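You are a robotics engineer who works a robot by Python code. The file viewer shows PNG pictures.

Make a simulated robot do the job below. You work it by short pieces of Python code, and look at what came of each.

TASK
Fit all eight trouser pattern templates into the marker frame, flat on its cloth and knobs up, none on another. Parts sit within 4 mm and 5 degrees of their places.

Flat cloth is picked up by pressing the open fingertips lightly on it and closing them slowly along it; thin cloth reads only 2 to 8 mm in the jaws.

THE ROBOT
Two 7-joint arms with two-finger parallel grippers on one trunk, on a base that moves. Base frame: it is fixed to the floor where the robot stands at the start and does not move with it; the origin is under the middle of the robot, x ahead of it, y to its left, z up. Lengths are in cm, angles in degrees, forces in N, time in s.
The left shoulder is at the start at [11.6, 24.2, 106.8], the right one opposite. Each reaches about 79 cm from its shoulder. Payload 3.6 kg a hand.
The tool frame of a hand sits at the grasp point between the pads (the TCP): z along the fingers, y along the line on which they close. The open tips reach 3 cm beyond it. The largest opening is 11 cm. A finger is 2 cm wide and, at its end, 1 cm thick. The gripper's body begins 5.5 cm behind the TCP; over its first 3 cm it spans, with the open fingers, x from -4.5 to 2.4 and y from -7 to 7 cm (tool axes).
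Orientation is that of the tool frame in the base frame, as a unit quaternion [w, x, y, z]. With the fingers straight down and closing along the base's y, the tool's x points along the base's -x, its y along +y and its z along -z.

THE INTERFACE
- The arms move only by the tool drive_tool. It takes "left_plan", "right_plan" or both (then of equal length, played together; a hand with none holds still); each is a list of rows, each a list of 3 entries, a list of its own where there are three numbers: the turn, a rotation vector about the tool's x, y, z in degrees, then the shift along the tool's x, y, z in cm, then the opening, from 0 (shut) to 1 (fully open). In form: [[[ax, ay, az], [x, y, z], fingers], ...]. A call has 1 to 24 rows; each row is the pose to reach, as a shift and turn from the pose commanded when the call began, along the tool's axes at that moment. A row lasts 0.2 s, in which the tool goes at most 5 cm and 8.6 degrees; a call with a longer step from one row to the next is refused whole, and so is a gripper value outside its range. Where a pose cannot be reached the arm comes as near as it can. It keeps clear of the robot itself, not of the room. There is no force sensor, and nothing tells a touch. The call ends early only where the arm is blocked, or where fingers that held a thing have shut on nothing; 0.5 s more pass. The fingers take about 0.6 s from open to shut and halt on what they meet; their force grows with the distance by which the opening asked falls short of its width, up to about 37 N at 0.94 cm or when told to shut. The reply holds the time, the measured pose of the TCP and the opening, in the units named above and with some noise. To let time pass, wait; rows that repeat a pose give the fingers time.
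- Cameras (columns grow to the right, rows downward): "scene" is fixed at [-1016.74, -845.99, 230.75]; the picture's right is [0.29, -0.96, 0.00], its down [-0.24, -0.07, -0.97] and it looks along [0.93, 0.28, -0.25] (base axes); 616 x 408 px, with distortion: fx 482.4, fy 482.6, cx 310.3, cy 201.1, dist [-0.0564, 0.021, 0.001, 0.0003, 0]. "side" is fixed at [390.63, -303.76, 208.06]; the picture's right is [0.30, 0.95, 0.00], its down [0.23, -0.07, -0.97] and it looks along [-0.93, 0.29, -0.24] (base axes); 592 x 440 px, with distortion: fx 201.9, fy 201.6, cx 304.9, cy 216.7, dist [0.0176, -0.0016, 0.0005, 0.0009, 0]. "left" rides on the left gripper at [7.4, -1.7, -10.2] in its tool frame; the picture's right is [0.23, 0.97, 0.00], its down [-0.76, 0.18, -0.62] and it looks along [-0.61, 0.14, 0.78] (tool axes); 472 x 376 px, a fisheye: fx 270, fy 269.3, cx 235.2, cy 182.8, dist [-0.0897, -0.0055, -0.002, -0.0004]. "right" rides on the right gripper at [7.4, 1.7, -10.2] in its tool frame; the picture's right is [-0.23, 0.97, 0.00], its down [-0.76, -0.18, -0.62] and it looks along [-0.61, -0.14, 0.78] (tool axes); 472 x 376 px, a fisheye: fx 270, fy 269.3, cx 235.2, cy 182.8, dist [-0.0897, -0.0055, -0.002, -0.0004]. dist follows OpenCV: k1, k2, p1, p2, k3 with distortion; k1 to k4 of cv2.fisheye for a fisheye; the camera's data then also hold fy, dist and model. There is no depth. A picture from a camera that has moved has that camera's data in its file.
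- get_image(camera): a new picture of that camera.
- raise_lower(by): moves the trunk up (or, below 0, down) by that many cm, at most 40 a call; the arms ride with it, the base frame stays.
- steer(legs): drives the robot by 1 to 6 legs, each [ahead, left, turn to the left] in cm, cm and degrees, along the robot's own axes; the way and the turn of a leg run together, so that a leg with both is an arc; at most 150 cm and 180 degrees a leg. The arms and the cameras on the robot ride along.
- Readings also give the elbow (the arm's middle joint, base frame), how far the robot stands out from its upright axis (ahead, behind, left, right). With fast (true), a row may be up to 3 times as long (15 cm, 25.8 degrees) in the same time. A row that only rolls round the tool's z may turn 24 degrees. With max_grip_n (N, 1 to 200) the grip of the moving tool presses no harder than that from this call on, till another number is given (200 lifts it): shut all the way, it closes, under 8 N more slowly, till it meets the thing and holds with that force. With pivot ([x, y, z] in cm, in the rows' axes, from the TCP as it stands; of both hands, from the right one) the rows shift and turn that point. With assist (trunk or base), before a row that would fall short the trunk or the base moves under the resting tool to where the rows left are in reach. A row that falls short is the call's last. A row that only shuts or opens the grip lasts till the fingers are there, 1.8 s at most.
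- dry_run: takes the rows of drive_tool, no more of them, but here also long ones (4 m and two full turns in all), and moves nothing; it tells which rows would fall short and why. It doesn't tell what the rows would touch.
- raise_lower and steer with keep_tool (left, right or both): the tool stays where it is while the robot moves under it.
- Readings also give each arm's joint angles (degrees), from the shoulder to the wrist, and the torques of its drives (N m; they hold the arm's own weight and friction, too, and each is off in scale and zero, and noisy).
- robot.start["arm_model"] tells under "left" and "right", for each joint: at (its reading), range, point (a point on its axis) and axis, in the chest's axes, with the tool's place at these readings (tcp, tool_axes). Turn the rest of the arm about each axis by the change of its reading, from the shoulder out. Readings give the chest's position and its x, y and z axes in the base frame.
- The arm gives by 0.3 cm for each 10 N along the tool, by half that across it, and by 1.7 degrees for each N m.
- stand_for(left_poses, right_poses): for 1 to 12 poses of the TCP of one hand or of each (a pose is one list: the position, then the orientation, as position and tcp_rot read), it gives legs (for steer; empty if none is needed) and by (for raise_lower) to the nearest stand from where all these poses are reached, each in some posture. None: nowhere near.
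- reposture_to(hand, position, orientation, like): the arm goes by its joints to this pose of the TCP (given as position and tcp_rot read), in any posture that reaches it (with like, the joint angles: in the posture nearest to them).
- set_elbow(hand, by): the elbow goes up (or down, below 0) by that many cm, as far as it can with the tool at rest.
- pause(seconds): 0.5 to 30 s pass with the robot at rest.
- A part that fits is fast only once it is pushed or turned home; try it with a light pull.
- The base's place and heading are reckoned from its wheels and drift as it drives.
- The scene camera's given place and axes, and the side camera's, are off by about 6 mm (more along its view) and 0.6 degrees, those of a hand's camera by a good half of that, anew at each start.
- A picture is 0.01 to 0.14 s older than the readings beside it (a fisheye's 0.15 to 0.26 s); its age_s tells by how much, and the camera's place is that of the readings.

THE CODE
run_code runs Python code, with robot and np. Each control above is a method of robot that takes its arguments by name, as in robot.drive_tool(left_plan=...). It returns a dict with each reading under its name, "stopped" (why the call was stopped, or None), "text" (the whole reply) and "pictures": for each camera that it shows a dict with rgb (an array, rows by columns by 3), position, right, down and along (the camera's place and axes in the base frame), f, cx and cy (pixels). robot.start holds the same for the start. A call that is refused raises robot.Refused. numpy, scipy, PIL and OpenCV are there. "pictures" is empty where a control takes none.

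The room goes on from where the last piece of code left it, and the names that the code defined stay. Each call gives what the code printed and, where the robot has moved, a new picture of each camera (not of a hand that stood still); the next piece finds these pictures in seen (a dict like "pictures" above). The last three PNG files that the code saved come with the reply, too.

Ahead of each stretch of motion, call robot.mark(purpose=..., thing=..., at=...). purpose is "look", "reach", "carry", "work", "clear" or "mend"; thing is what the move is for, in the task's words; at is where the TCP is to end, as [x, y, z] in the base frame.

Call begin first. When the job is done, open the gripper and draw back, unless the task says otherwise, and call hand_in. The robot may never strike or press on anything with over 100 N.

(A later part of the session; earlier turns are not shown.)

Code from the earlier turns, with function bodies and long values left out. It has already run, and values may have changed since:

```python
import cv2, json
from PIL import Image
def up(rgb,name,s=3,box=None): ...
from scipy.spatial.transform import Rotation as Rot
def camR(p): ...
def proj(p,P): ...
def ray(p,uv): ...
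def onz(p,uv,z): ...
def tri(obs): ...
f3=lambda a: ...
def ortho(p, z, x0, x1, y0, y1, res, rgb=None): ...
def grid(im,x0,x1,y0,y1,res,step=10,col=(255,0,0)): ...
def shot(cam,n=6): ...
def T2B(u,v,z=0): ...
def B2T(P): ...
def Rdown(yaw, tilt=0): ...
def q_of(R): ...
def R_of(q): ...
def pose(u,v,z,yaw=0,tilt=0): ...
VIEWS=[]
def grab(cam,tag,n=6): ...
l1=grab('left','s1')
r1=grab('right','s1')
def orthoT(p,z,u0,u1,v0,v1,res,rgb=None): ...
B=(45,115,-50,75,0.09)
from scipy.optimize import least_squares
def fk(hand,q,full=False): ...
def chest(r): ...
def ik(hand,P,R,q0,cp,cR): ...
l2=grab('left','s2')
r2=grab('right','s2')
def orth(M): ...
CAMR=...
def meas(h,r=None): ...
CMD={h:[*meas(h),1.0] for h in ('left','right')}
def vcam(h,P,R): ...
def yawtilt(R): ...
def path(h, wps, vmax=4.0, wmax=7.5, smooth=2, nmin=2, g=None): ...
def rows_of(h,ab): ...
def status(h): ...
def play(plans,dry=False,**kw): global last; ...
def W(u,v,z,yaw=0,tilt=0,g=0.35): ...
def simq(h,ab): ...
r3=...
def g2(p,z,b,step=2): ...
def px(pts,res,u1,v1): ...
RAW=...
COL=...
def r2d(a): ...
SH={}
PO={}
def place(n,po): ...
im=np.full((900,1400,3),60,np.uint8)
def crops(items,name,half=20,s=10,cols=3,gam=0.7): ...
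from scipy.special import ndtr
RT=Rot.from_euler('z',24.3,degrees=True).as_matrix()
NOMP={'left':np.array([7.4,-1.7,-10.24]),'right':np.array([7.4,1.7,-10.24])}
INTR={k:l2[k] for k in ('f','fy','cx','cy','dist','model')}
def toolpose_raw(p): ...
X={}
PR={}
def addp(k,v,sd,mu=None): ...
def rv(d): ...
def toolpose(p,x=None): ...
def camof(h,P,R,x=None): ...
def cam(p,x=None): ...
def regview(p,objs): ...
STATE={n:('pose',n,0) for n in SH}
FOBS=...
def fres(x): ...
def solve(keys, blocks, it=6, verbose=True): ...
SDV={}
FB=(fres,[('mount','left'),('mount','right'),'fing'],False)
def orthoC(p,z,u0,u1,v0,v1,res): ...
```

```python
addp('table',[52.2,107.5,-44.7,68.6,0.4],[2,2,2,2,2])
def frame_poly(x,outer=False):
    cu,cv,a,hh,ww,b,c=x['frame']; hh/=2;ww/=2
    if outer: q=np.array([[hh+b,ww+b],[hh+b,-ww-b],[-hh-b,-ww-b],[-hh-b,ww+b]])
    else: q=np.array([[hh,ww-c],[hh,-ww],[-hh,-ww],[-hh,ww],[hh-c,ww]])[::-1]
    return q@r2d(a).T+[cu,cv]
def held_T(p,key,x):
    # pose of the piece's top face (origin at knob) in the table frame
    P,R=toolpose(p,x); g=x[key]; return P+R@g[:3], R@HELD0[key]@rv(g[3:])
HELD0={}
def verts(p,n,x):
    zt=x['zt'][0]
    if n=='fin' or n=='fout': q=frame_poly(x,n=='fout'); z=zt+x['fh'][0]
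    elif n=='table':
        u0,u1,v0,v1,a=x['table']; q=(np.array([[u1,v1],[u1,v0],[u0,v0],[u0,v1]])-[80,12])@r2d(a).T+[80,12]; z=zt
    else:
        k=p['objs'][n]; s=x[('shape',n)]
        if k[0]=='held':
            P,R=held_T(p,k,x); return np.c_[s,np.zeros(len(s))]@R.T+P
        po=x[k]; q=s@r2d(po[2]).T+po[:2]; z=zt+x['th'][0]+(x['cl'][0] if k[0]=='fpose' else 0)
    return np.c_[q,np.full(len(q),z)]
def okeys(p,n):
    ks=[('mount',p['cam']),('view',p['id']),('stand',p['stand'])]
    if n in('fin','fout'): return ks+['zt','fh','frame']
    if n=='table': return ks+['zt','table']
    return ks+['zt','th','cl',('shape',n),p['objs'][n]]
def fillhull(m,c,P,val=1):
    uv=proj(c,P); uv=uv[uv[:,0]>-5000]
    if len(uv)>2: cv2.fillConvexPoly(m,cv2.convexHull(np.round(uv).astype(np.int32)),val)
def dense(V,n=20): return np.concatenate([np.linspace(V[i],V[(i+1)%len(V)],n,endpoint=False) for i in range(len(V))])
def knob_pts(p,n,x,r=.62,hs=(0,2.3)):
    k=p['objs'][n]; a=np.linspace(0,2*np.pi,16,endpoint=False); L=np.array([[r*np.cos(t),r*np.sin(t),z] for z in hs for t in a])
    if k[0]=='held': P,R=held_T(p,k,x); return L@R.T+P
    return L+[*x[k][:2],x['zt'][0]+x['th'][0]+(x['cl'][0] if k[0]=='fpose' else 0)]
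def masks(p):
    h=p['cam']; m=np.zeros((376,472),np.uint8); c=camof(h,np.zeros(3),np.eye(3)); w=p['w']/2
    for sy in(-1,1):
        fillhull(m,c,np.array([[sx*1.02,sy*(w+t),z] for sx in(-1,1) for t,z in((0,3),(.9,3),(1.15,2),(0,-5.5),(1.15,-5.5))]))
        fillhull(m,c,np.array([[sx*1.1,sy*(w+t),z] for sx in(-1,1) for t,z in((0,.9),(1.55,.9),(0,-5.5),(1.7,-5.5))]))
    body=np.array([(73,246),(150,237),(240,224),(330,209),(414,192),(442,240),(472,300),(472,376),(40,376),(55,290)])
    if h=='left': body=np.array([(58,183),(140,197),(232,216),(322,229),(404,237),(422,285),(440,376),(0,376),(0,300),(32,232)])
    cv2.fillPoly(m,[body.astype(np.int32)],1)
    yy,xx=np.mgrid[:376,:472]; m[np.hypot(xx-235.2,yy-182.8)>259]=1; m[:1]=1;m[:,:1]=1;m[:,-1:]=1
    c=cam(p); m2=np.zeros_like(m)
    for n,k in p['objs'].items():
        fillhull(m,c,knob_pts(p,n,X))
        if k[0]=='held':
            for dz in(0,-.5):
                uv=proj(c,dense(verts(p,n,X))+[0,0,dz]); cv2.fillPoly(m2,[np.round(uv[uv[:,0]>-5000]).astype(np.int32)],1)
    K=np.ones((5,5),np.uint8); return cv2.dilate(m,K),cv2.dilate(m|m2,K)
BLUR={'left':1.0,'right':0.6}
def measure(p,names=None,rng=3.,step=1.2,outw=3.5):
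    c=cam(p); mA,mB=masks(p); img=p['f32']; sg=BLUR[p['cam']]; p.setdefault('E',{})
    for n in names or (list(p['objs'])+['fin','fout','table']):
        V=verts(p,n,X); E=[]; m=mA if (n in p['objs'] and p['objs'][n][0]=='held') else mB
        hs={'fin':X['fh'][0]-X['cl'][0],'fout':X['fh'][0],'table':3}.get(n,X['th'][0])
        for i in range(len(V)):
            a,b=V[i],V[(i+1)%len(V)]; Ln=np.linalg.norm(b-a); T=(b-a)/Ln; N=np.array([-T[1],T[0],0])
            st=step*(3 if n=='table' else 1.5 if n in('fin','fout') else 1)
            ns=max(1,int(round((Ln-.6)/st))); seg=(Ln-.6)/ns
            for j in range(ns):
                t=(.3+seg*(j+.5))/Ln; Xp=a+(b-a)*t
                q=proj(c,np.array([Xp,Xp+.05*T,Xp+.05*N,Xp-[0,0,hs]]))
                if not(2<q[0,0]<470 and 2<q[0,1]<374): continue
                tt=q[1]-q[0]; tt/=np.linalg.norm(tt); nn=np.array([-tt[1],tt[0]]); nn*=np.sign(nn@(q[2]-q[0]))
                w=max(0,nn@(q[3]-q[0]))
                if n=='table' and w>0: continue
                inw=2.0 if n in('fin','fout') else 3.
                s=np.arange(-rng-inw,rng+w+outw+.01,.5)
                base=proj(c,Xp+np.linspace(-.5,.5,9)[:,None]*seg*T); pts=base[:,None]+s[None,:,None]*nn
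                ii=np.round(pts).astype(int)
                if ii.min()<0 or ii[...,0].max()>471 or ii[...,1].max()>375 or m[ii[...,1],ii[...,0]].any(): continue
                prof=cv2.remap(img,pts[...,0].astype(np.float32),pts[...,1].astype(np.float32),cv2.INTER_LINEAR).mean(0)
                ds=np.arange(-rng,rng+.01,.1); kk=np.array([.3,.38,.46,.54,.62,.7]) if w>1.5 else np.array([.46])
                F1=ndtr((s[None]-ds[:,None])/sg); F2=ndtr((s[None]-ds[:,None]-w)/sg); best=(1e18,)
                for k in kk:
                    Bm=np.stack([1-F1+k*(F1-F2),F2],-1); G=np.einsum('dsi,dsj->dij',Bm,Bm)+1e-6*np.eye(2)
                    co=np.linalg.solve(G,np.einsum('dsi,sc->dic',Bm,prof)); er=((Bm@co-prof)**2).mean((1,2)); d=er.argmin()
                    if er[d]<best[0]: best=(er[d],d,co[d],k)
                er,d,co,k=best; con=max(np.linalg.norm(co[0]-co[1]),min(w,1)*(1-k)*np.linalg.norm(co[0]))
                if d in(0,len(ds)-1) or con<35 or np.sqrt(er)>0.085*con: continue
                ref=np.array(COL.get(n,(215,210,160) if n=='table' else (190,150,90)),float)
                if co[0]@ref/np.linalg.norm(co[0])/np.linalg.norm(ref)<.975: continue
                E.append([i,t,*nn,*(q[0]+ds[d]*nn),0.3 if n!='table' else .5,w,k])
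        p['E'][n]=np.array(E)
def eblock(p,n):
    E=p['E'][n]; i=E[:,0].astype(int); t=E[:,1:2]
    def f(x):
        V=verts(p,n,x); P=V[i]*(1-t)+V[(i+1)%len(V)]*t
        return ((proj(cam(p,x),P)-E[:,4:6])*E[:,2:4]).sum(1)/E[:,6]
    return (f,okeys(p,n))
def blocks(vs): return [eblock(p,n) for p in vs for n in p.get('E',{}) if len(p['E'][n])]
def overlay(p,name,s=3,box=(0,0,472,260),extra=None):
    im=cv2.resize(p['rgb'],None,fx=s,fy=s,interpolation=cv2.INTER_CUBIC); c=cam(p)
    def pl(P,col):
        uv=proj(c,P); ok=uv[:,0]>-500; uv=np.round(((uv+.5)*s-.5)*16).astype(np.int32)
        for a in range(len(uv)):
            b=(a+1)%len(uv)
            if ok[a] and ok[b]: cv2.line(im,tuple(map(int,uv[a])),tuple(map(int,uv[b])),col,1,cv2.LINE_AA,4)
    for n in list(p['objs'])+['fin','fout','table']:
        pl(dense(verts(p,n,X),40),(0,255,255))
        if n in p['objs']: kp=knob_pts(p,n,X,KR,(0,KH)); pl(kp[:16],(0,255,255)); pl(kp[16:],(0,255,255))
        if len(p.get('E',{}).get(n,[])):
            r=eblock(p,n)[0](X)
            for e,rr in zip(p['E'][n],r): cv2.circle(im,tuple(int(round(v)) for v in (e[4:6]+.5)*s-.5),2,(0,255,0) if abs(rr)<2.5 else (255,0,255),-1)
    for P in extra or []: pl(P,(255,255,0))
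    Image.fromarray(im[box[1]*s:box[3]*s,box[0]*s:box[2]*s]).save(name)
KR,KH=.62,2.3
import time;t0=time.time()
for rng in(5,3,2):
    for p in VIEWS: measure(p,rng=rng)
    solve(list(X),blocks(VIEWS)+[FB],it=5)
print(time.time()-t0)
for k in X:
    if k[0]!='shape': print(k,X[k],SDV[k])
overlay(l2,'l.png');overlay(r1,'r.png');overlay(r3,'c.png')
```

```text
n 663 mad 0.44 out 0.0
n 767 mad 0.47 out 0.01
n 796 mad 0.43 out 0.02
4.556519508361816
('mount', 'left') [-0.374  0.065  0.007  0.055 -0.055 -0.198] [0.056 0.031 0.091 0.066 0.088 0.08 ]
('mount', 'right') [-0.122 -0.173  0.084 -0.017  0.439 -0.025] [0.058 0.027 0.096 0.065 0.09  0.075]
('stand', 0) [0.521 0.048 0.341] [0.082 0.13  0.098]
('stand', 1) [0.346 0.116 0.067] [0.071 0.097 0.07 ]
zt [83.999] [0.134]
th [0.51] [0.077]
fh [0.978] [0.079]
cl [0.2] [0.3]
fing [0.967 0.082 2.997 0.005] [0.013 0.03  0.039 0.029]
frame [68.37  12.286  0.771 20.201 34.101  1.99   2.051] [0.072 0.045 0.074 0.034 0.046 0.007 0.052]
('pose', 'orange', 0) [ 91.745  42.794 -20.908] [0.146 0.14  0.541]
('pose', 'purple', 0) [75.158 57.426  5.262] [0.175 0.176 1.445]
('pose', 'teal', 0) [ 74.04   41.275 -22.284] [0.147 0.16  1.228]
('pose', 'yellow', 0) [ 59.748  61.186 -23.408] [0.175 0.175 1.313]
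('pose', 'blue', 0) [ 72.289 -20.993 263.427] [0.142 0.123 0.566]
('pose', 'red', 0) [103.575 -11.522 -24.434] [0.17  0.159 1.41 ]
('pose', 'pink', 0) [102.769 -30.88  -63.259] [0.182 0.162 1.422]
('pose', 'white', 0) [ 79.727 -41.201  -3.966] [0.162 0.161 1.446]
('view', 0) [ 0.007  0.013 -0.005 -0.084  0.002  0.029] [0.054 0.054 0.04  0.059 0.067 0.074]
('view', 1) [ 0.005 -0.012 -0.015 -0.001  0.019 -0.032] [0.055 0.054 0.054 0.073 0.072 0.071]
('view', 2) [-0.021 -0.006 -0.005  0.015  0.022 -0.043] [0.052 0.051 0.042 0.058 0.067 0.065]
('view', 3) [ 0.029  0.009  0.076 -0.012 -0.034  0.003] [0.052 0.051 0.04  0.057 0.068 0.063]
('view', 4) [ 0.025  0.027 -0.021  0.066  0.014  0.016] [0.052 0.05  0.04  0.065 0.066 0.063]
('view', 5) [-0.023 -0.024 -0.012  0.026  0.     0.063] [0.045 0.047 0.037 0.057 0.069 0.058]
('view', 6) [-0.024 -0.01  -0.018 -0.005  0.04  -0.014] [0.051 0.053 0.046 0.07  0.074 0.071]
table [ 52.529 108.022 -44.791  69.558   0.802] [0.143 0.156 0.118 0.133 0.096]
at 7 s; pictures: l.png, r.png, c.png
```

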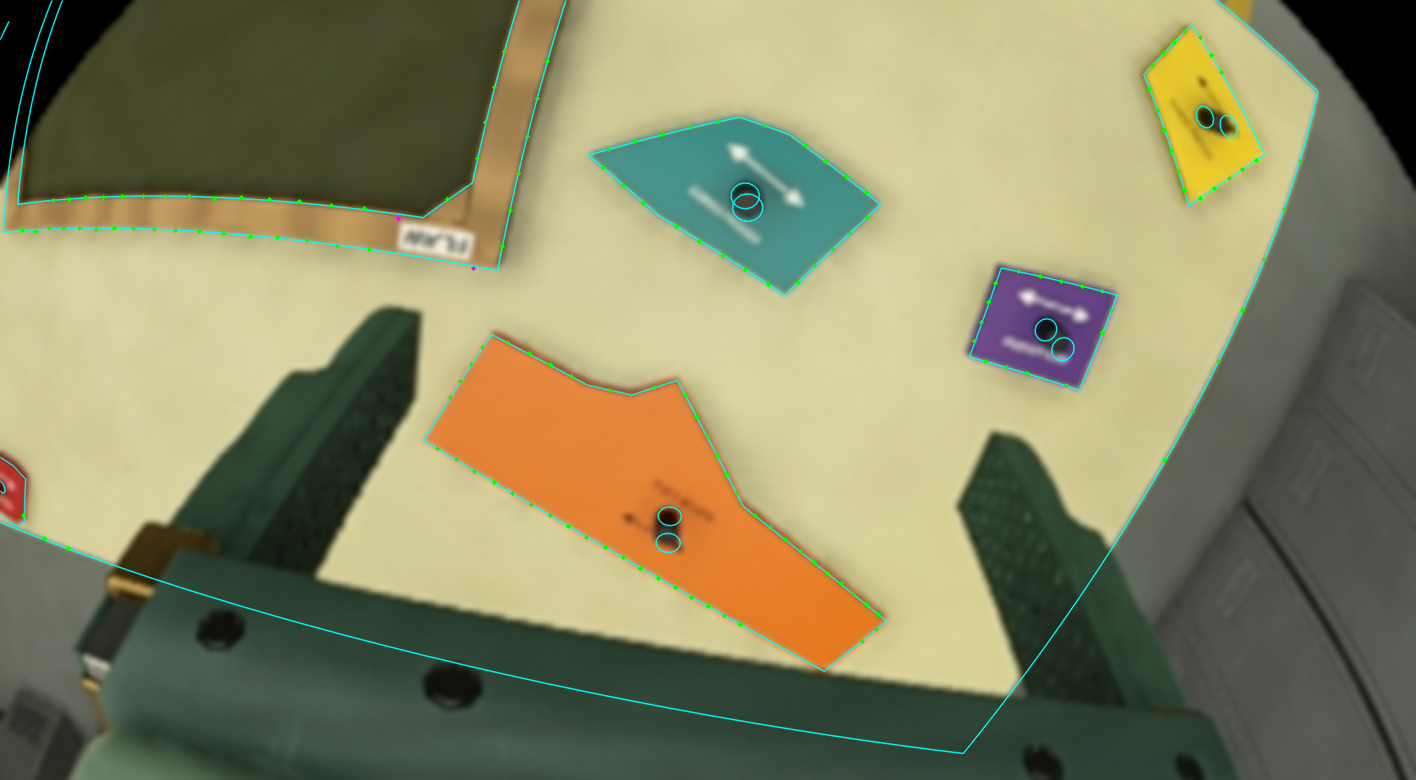

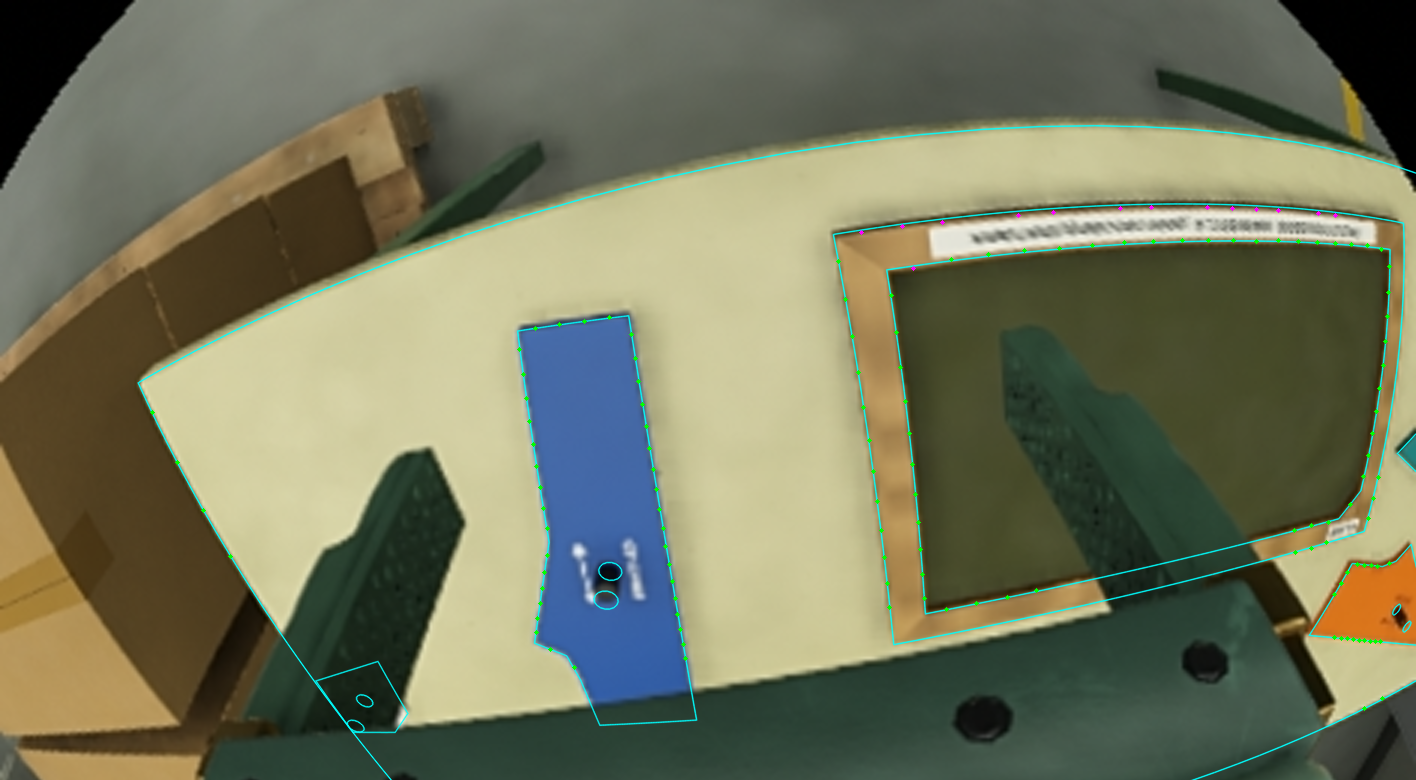

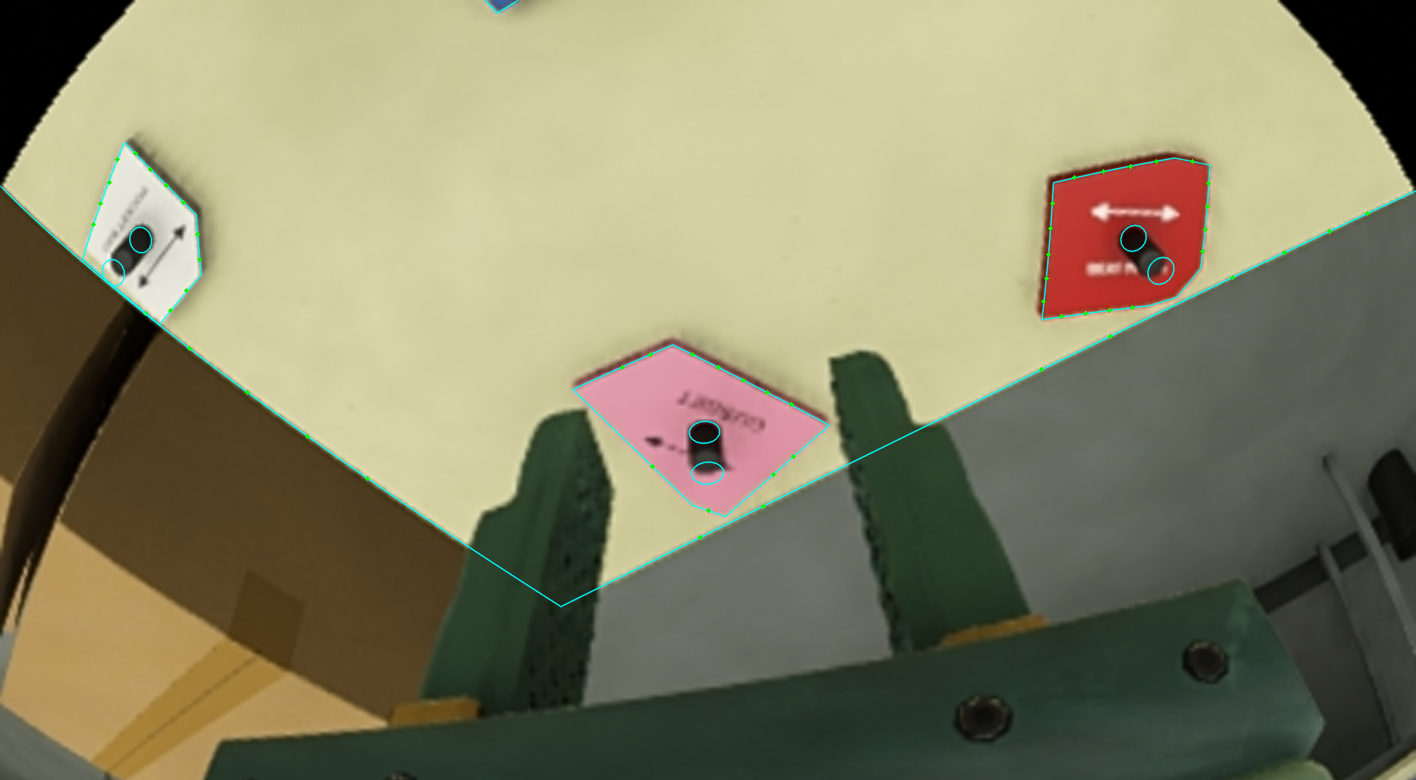

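```python
addp('knob',[.63,1.65],[.1,.3])
def knob_pts(p,n,x,r=None,hs=None):
    k=p['objs'][n]; a=np.linspace(0,2*np.pi,16,endpoint=False); r=x['knob'][0]
    L=np.c_[np.tile(r*np.cos(a),2),np.tile(r*np.sin(a),2),np.repeat([0,x['knob'][1]],16)]
    if k[0]=='held': P,R=held_T(p,k,x); return L@R.T+P
    return L+[*x[k][:2],x['zt'][0]+x['th'][0]+(x['cl'][0] if k[0]=='fpose' else 0)]
def gmask(p):
    q=dict(p); q['objs']={}; return masks(q)[0]
def kmeasure(p,rng=2.5):
    c=cam(p); m=gmask(p); p['K']={}
    held=[n for n,k in p['objs'].items() if k[0]=='held']; mh=np.zeros_like(m)
    for n in held:
        uv=proj(c,dense(verts(p,n,X))); cv2.fillPoly(mh,[np.round(uv[uv[:,0]>-5000]).astype(np.int32)],1)
    for n in p['objs']:
        uv=proj(c,knob_pts(p,n,X)); E=[]
        if uv.min()<3 or np.linalg.norm(knob_pts(p,n,X)[0]-c['position'])>50: continue
        ref=np.array(COL[n],float); ref/=np.linalg.norm(ref)
        for a in np.arange(0,2*np.pi,np.pi/6):
            nn=np.array([np.cos(a),np.sin(a)]); q=uv[(uv@nn).argmax()]; s=np.arange(-rng-1,rng+2.01,.5); pts=q+s[:,None]*nn; ii=np.round(pts).astype(int)
            if ii.min()<0 or ii[:,0].max()>471 or ii[:,1].max()>375 or m[ii[:,1],ii[:,0]].any() or (n not in held and mh[ii[:,1],ii[:,0]].any()): continue
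            prof=cv2.remap(p['f32'],pts[None,:,0].astype(np.float32),pts[None,:,1].astype(np.float32),cv2.INTER_LINEAR)[0]
            ds=np.arange(-rng,rng+.01,.1); F=ndtr((s[None]-ds[:,None])/BLUR[p['cam']]); Bm=np.stack([1-F,F],-1)
            co=np.linalg.solve(np.einsum('dsi,dsj->dij',Bm,Bm),np.einsum('dsi,sc->dic',Bm,prof)); er=((Bm@co-prof)**2).mean((1,2)); d=er.argmin(); co=co[d]
            con=np.linalg.norm(co[0]-co[1])
            if d in(0,len(ds)-1) or con<40 or np.sqrt(er[d])>.08*con or co[0].max()>100 or co[1]@ref/np.linalg.norm(co[1])<.985: continue
            E.append([*nn,nn@q+ds[d]])
        if len(E)>2: p['K'][n]=np.array(E)
def kblock(p,n):
    E=p['K'][n]
    def f(x): return ((proj(cam(p,x),knob_pts(p,n,x))@E[:,:2].T).max(0)-E[:,2])/.4
    return (f,[k for k in okeys(p,n) if k[0]!='shape']+['knob'])
def blocks(vs): return [eblock(p,n) for p in vs for n in p.get('E',{}) if len(p['E'][n])]+[kblock(p,n) for p in vs for n in p.get('K',{})]
def droplabel(p):
    for n,e in(('fout',2),('fin',1)):
        E=p['E'].get(n,[])
        if len(E) and (n=='fout' or cam(p)['position'][2]>110): p['E'][n]=E[~((E[:,0]==e)&(E[:,1]>.06)&(E[:,1]<.94))]
for rng in(2,1.5,1.2):
    for p in VIEWS: measure(p,rng=rng,outw=2.5); kmeasure(p,rng); droplabel(p)
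    solve(list(X),blocks(VIEWS)+[FB],it=5)
def report(keys=None):
    for k in keys or [k for k in X if k[0] not in('shape','view')]: print(k,X[k],SDV.get(k))
report()
def sdist(P,V):
    # signed distance of points P to polygon V (positive outside)
    A=V;Bv=np.roll(V,-1,0);d=Bv-A; t=np.clip(((P[:,None]-A)*d).sum(-1)/(d*d).sum(-1),0,1); D=np.linalg.norm(P[:,None]-A-t[...,None]*d,axis=-1).min(1)
    c=((A[:,1]>P[:,None,1])!=(Bv[:,1]>P[:,None,1]))&(P[:,None,0]<A[:,0]+(P[:,None,1]-A[:,1])*d[:,0]/np.where(d[:,1]==0,1e-12,d[:,1]))
    return np.where(c.sum(1)%2==1,-D,D)
def poly(n,po): return X[('shape',n)]@r2d(po[2]).T+po[:2]
def F2T(f): fr=X['frame']; return np.r_[r2d(fr[2])@f[:2]+fr[:2],f[2]+fr[2]]
def T2F(t): fr=X['frame']; return np.r_[r2d(-fr[2])@(t[:2]-fr[:2]),t[2]-fr[2]]
NAMES=list(SH)
init=dict(white=(2.9,16.6,0),orange=(20.8,16.2,.7),blue=(13.1,3.4,0),purple=(30.6,2.8,180),red=(4,10.3,180),yellow=(12,10.7,180),pink=(19.7,9,0),teal=(29.4,8.7,181))
LAY={n:np.array([y-10.1,17.05-x,a],float) for n,(x,y,a) in init.items()}
def gaps(PZ):
    fp=frame_poly(X); P={n:poly(n,PZ[n]) for n in PZ}; G={}
    ns=list(PZ)
    for i,n in enumerate(ns):
        G[(n,'frame')]=-sdist(P[n],fp)
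        for m in ns[i+1:]: G[(n,m)]=np.r_[sdist(P[n],P[m]),sdist(P[m],P[n])]
    return G
def layout():
    def f(z):
        G=gaps({n:F2T(z[3*i:3*i+3]) for i,n in enumerate(NAMES)})
        return np.concatenate([np.maximum(0,.5-g) for g in G.values()])
    s=least_squares(f,np.concatenate([LAY[n] for n in NAMES]),diff_step=None,x_scale=np.tile([1,1,10],8))
    for i,n in enumerate(NAMES): LAY[n]=s.x[3*i:3*i+3]
def showgaps(PZ,only=None):
    for k,g in gaps(PZ).items():
        if g.min()<.9 and (only is None or only in k): print(k,np.round(g[g<.9],2))
def drawlay(PZ,name):
    im=np.full((900,1400,3),(190,150,90),np.uint8); fr=X['frame']
    cv=lambda V:np.round(np.stack([700-(V[:,1]-fr[1])*38,450-(V[:,0]-fr[0])*38],1)*16).astype(np.int32)
    cv2.fillPoly(im,[cv(frame_poly(X))],(40,40,20),cv2.LINE_AA,4)
    for n in PZ: cv2.fillPoly(im,[cv(poly(n,PZ[n]))],COL[n],cv2.LINE_AA,4); cv2.circle(im,tuple(int(v) for v in cv(PZ[n][None,:2])[0]//16),23,(0,0,0),-1)
    Image.fromarray(im).save(name)
layout(); PZ={n:F2T(LAY[n]) for n in NAMES}; print(PZ); showgaps(PZ); drawlay(PZ,'c.png')
```

```text
n 881 mad 0.45 out 0.0
n 900 mad 0.45 out 0.0
n 924 mad 0.45 out 0.0
('mount', 'left') [-0.358  0.067  0.004  0.063 -0.1   -0.199] [0.055 0.03  0.09  0.063 0.086 0.078]
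('mount', 'right') [-0.117 -0.185  0.101 -0.058  0.393 -0.03 ] [0.058 0.026 0.095 0.062 0.085 0.075]
('stand', 0) [0.496 0.088 0.319] [0.081 0.13  0.097]
('stand', 1) [0.376 0.139 0.049] [0.07  0.094 0.068]
zt [84.066] [0.133]
th [0.487] [0.076]
fh [0.952] [0.078]
cl [0.2] [0.3]
fing [0.967 0.081 2.997 0.006] [0.013 0.03  0.039 0.029]
frame [68.433 12.288  0.755 20.073 34.071  1.995  2.039] [0.071 0.044 0.071 0.037 0.046 0.007 0.052]
('pose', 'orange', 0) [ 91.894  42.741 -20.976] [0.107 0.071 0.536]
('pose', 'purple', 0) [75.024 57.333  5.203] [0.096 0.09  1.423]
('pose', 'teal', 0) [ 74.021  41.296 -22.332] [0.084 0.063 1.223]
('pose', 'yellow', 0) [ 59.759  61.207 -23.34 ] [0.095 0.096 1.315]
('pose', 'blue', 0) [ 72.304 -21.028 263.497] [0.078 0.06  0.554]
('pose', 'red', 0) [103.588 -11.623 -24.48 ] [0.109 0.068 1.405]
('pose', 'pink', 0) [102.786 -30.858 -63.36 ] [0.111 0.078 1.293]
('pose', 'white', 0) [ 79.806 -41.028  -3.972] [0.091 0.087 1.439]
table [ 52.637 107.991 -44.686  69.48    0.756] [0.107 0.147 0.118 0.13  0.083]
knob [0.647 1.67 ] [0.01  0.036]
{'orange': array([74.896,  8.563,  0.937]), 'purple': array([ 61.404,  -1.431, 181.284]), 'teal': array([ 67.108,  -0.14 , 184.458]), 'yellow': array([ 69.194,  17.521, 180.678]), 'blue': array([61.368, 16.464,  0.965]), 'red': array([ 68.304,  25.527, 182.644]), 'pink': array([67.417,  9.826,  1.941]), 'white': array([74.806, 26.484,  2.541])}
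('orange', 'frame') [-0.06 -0.14  0.01]
('orange', 'teal') [0.36 0.45 0.46 0.34 0.27 0.44 0.32]
('orange', 'yellow') [0.24 0.37]
('orange', 'red') [0.65 0.59 0.86]
('orange', 'pink') [0.42 0.47 0.54 0.36 0.43]
('orange', 'white') [ 0.25 -0.19  0.22  0.1 ]
('purple', 'frame') [0.09 0.06 0.1 ]
('purple', 'teal') [0.25 0.38 0.42 0.24]
('purple', 'blue') [0.3  0.34 0.29 0.39]
('teal', 'frame') [-0.01  0.16]
('teal', 'blue') [0.56 0.31 0.44]
('teal', 'pink') [0.33 0.22 0.33]
('yellow', 'blue') [0.52 0.68 0.64 0.67]
('yellow', 'red') [0.21 0.43 0.29 0.37]
('yellow', 'pink') [0.35 0.34 0.38 0.31]
('blue', 'frame') [-0.24  0.18 -0.19]
('blue', 'red') [0.32 0.38 0.56 0.35 0.39 0.41 0.33 0.33]
('blue', 'pink') [0.45 0.45 0.43]
('red', 'frame') [0.11 0.  ]
('red', 'white') [0.37 0.24 0.54 0.19]
('white', 'frame') [0.13 0.13 0.05 0.26]
at 7 s; pictures: c.png
```

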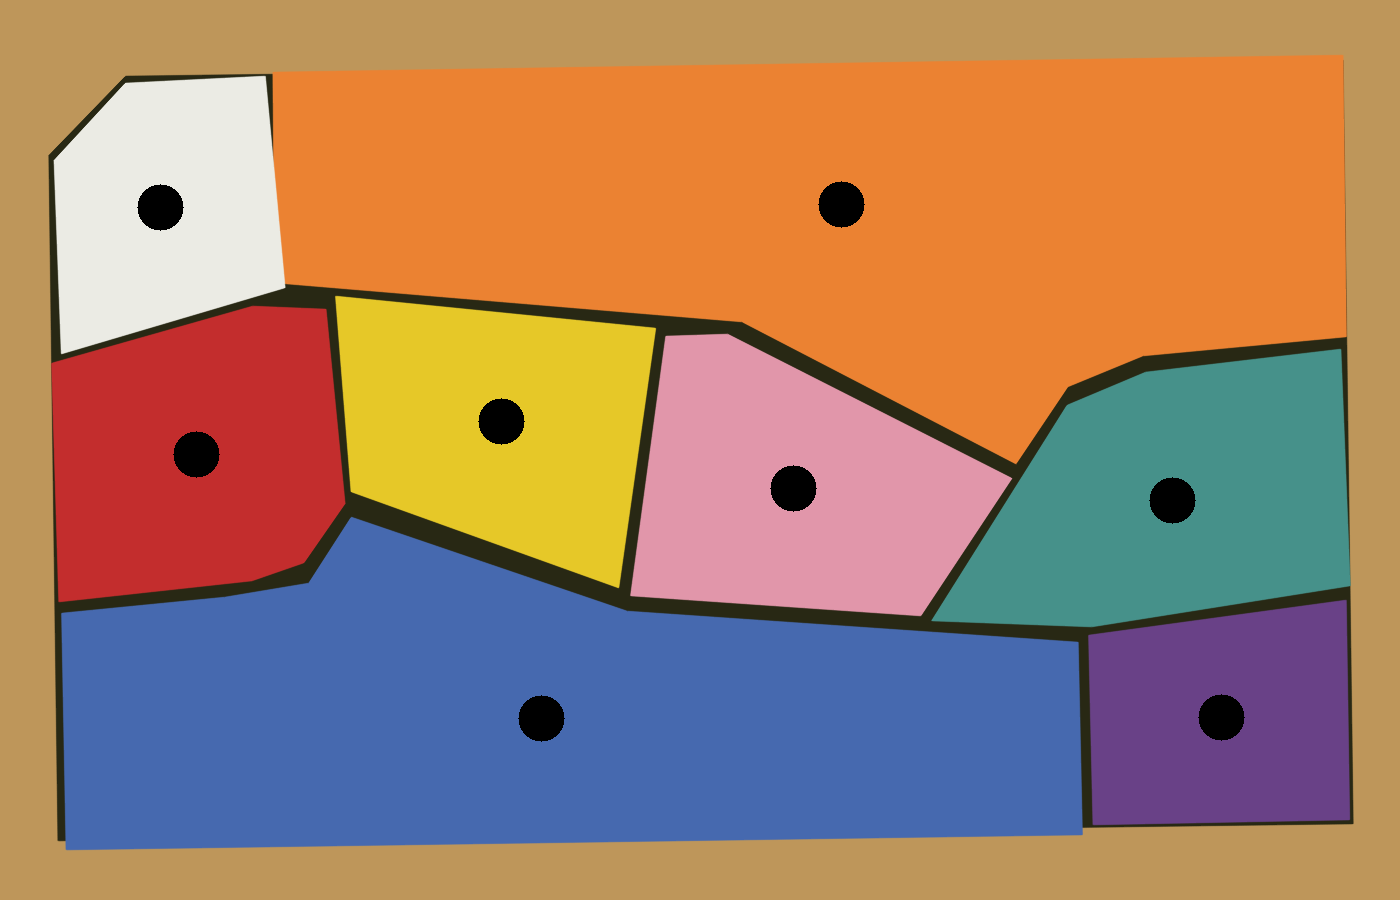

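```python
def layout(fixed={},tau=.05,bias=0):
    free=[n for n in NAMES if n not in fixed]
    def f(z):
        G=gaps({**{n:F2T(z[3*i:3*i+3]) for i,n in enumerate(free)},**fixed})
        return np.concatenate([np.exp(-np.clip(g+(bias if k[1]=='frame' else 0)-.2,-1,2)/(2*tau)) for k,g in G.items()])
    s=least_squares(f,np.concatenate([LAY[n] for n in free]),x_scale=np.tile([1,1,10],len(free)))
    for i,n in enumerate(free): LAY[n]=s.x[3*i:3*i+3]
    return {**{n:F2T(LAY[n]) for n in free},**fixed}
PZ=layout(tau=.08)
o=X[STATE['orange']]; b=X[STATE['blue']]
wl=W(o[0],o[1],93.5,-22,0,.33); wr=W(b[0],b[1],93.5,-97.5,0,.33)
pl={'left':path('left',[wl],vmax=2.1),'right':path('right',[wr],wmax=8.2)}
print([len(v) for v in pl.values()])
simq('left',pl['left']+path('left',[W(o[0],o[1],87.8,-22),W(74.9,8.6,88)])[5:]); simq('right',pl['right']+[W(b[0],b[1],87.8,-97.5),W(67,0,90,-50),W(61.5,16.5,88,0)])
r=play(pl,dry=True)
if 'fall short' not in r['text']:
    robot.mark(purpose='reach',thing='orange back-leg template (left hand) and blue front-leg template (right hand)',at=[*map(float,wl[0])])
    play(pl)
def look(h,tag,n=8,rngs=(4,2,1.5),full=True):
    p=grab(h,tag,n); regview(p,STATE)
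    for n_,k in list(p['objs'].items()):
        if k[0]=='held' and k[2]!=h: del p['objs'][n_]
    for rng in rngs:
        measure(p,rng=rng,outw=2.5 if rng<2 else 1.5,step=1.0); kmeasure(p,min(rng,3)); droplabel(p)
        solve(list(X),blocks(VIEWS)+[FB],it=3)
    print(tag,'view corr',X[('view',p['id'])],{n_:len(e) for n_,e in p['E'].items() if len(e)})
    return p
la=look('left','hover orange'); ra=look('right','hover blue')
report(); overlay(la,'l.png'); overlay(ra,'r.png')
```

```text
[13, 11]
sim [113.   4. -99.  85. 129. -99. 109.] 0.0
sim [ 112.    6.  -95.  113. -117.  101. -104.] 0.0
13 rows: every row is in reach
left t 11.1 meas [91.855 42.737 93.75 ] [-22.009   0.121   0.341] cmd [91.894 42.741 93.5  ] [-22.  -0.   0.] w 3.55 
   q [109.7, 29.5, -85.3, 50.1, 129.3, -120.4, 39.1] tq [17.35, 0.1, 4.57, 0.47, -0.04, 0.19, 0.07] chest [25.78, 25.31, 107.25] stopped None
right t 11.1 meas [ 72.398 -21.059  93.75 ] [-97.627   0.115   0.229] cmd [ 72.304 -21.028  93.5  ] [-97.5  -0.    0. ] w 3.8 
   q [118.1, 68.3, -93.8, 113.3, -122.3, 117.3, -76.0] tq [14.78, -1.69, 6.18, -0.69, -0.07, 0.05, -0.02] chest [25.78, 25.31, 107.25] stopped None
n 1009 mad 0.46 out 0.0
n 1010 mad 0.47 out 0.0
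n 1010 mad 0.46 out 0.0
hover orange view corr [ 0.044 -0.044 -0.085  0.021  0.003 -0.037] {'orange': 58, 'fout': 5, 'table': 11}
n 1084 mad 0.44 out 0.0
n 1087 mad 0.45 out 0.0
n 1087 mad 0.44 out 0.0
hover blue view corr [ 0.024  0.008  0.002  0.02   0.057 -0.022] {'blue': 52, 'pink': 1, 'fout': 5, 'table': 10}
('mount', 'left') [-0.324  0.056 -0.007  0.037 -0.182 -0.188] [0.044 0.028 0.078 0.054 0.073 0.068]
('mount', 'right') [-0.071 -0.172  0.062 -0.041  0.326 -0.024] [0.043 0.023 0.077 0.054 0.071 0.065]
('stand', 0) [0.459 0.108 0.328] [0.076 0.116 0.089]
('stand', 1) [0.348 0.149 0.06 ] [0.065 0.085 0.063]
zt [84.054] [0.106]
th [0.576] [0.058]
fh [1.024] [0.061]
cl [0.2] [0.3]
fing [0.971 0.094 2.998 0.009] [0.013 0.025 0.039 0.028]
frame [68.407 12.313  0.765 20.085 34.072  1.996  2.035] [0.044 0.035 0.059 0.03  0.037 0.007 0.052]
('pose', 'orange', 0) [ 91.834  42.744 -21.033] [0.065 0.048 0.519]
('pose', 'purple', 0) [75.001 57.363  5.22 ] [0.072 0.067 1.422]
('pose', 'teal', 0) [ 73.996  41.318 -22.328] [0.059 0.048 1.223]
('pose', 'yellow', 0) [ 59.725  61.219 -23.31 ] [0.076 0.073 1.316]
('pose', 'blue', 0) [ 72.254 -20.988 263.477] [0.044 0.047 0.549]
('pose', 'red', 0) [103.563 -11.595 -24.467] [0.073 0.064 1.405]
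('pose', 'pink', 0) [102.772 -30.828 -63.368] [0.074 0.068 1.292]
('pose', 'white', 0) [ 79.79  -40.991  -3.966] [0.059 0.074 1.44 ]
table [ 52.691 108.041 -44.723  69.558   0.773] [0.081 0.097 0.095 0.102 0.063]
knob [0.665 1.647] [0.007 0.03 ]
at 11 s; pictures: scene, right, left, side, l.png, r.png
```

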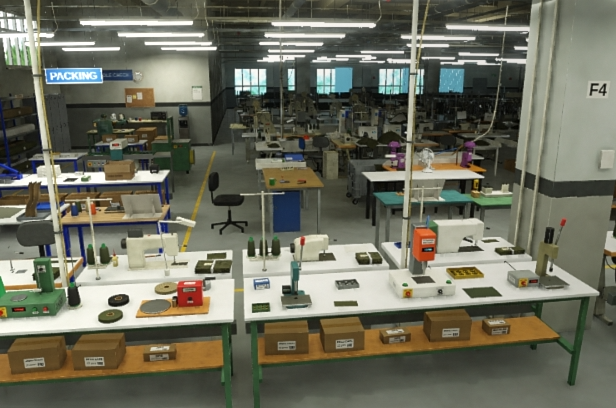

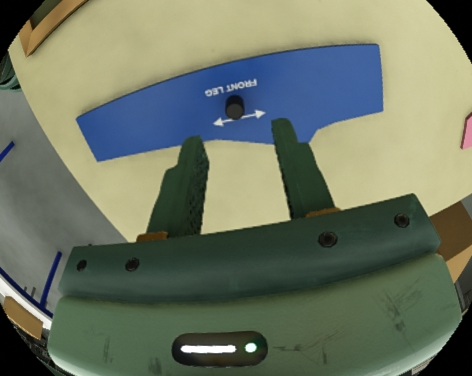

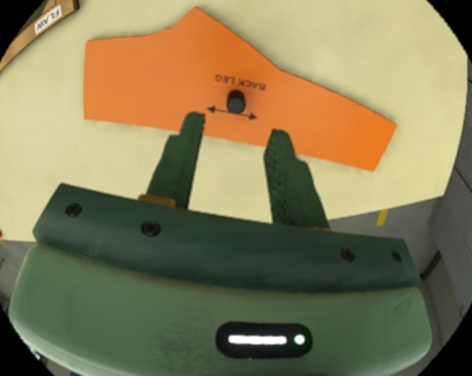

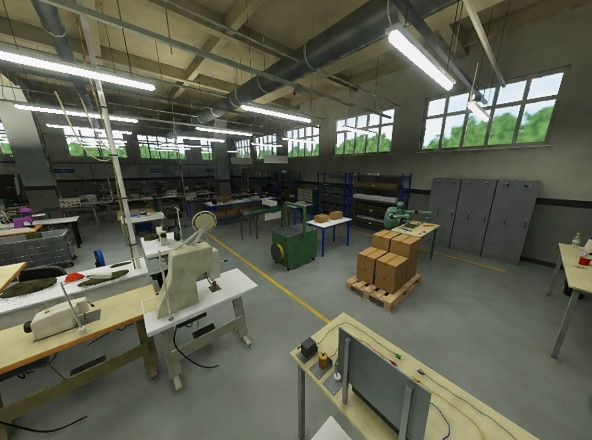

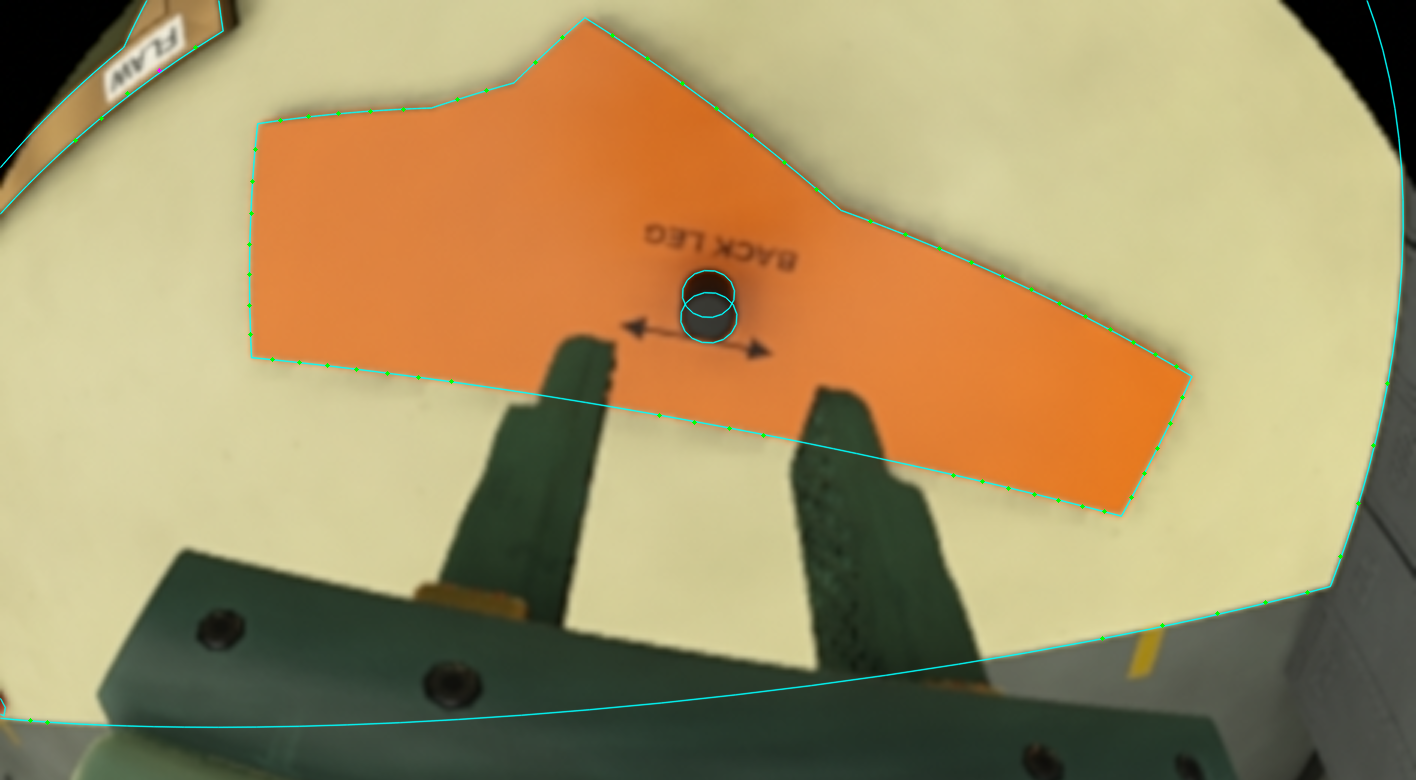

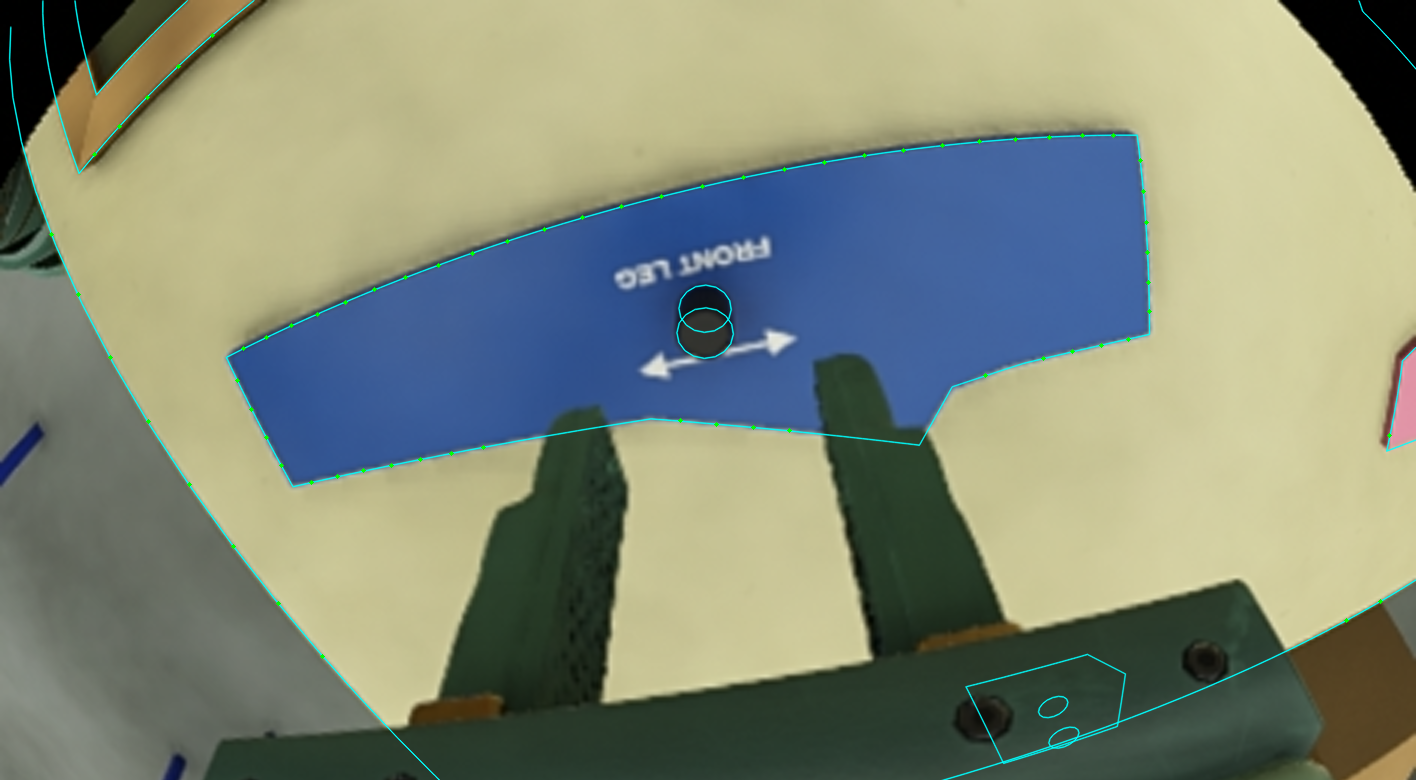

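```python
def sync(p,a=.7):
    h=p['cam']; P,R=toolpose(p); P=RT@P;R=RT@R
    dP=P-CMD[h][0]; dr=Rot.from_matrix(R@CMD[h][1].T).as_rotvec(degrees=True); print('sync',h,RT.T@dP,RT.T@dr)
    CMD[h][0]=CMD[h][0]+a*dP; CMD[h][1]=rv(a*dr)@CMD[h][1]
sync(la);sync(ra)
for n in('orange','blue'):
    s=X[('shape',n)]; i,j=(0,1) if n=='orange' else (0,7); d=s[j]-s[i]; a=np.degrees(np.arctan2(d[1],d[0]))+90; q=(s-s[i])@r2d(a); print(n,np.round(np.c_[-q[:,1],q[:,0]],2).tolist())
def ztop(): return X['zt'][0]+X['th'][0]
o=X[STATE['orange']]
w=W(o[0],o[1],ztop()+3.27,-22,0,.27)
robot.mark(purpose='reach',thing='knob of the orange back-leg template',at=[*map(float,w[0])])
ab=path('left',[w],vmax=2.2); ab.append((w[0],w[1],0))
play({'left':ab},max_grip_n=25)
def sethold(h,n):
    P,R=meas(h); P=RT.T@(P+CMD[h][0])/2; R=RT.T@orth(R+CMD[h][1]); k0=STATE[n]; po=X[k0]
    k=('held',n,h,len(VIEWS)); HELD0[k]=R.T@rv([0,0,po[2]]); g=R.T@(np.array([po[0],po[1],ztop()+(X['cl'][0] if k0[0]=='fpose' else 0)])-P); print('in hand',g); g[1]=0
    addp(k,np.r_[g,0,0,0],[.15,.04,.08,.3,.5,1.]); STATE[n]=k
sethold('left','orange')
p=look('left','grip orange'); print(X[STATE['orange']],held_T(p,STATE['orange'],X)[0]); overlay(p,'l.png'); sync(p,.5)
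```

```text
sync left [-0.064 -0.084  0.249] [ 0.261 -0.155 -0.053]
sync right [ 0.128 -0.065  0.274] [-0.109 -0.194 -0.171]
orange [[-0.0, 0.0], [28.21, 0.0], [28.2, -7.45], [22.88, -7.84], [20.85, -8.66], [19.48, -10.61], [12.37, -6.84], [0.0, -5.63]]
blue [[-0.0, 0.0], [0.02, 6.22], [4.35, 6.57], [6.54, 6.92], [7.7, 8.62], [14.87, 6.03], [26.79, 5.02], [26.81, 0.0]]
left t 13.2 meas [91.827 42.87  87.88 ] [-21.894  -0.119  -0.227] cmd [91.834 42.744 87.9  ] [-22.  -0.   0.] w 1.32 
   q [103.2, 30.3, -84.3, 51.1, 122.7, -112.8, 35.0] tq [18.69, 0.2, 5.15, 0.98, -0.02, 0.1, 0.07] chest [25.79, 25.32, 107.25] stopped None
in hand [-0.03  -0.051  3.26 ]
n 1148 mad 0.44 out 0.0
n 1149 mad 0.42 out 0.0
n 1152 mad 0.44 out 0.0
grip orange view corr [-0.005 -0.    -0.009  0.018  0.005 -0.011] {'orange': 58, 'table': 4}
[-0.079  0.013  3.216  0.076  0.006  0.048] [91.884 42.809 84.584]
sync left [-0.017  0.089 -0.099] [-0.121  0.198  0.073]
at 13 s; pictures: scene, left, side, l.png
```

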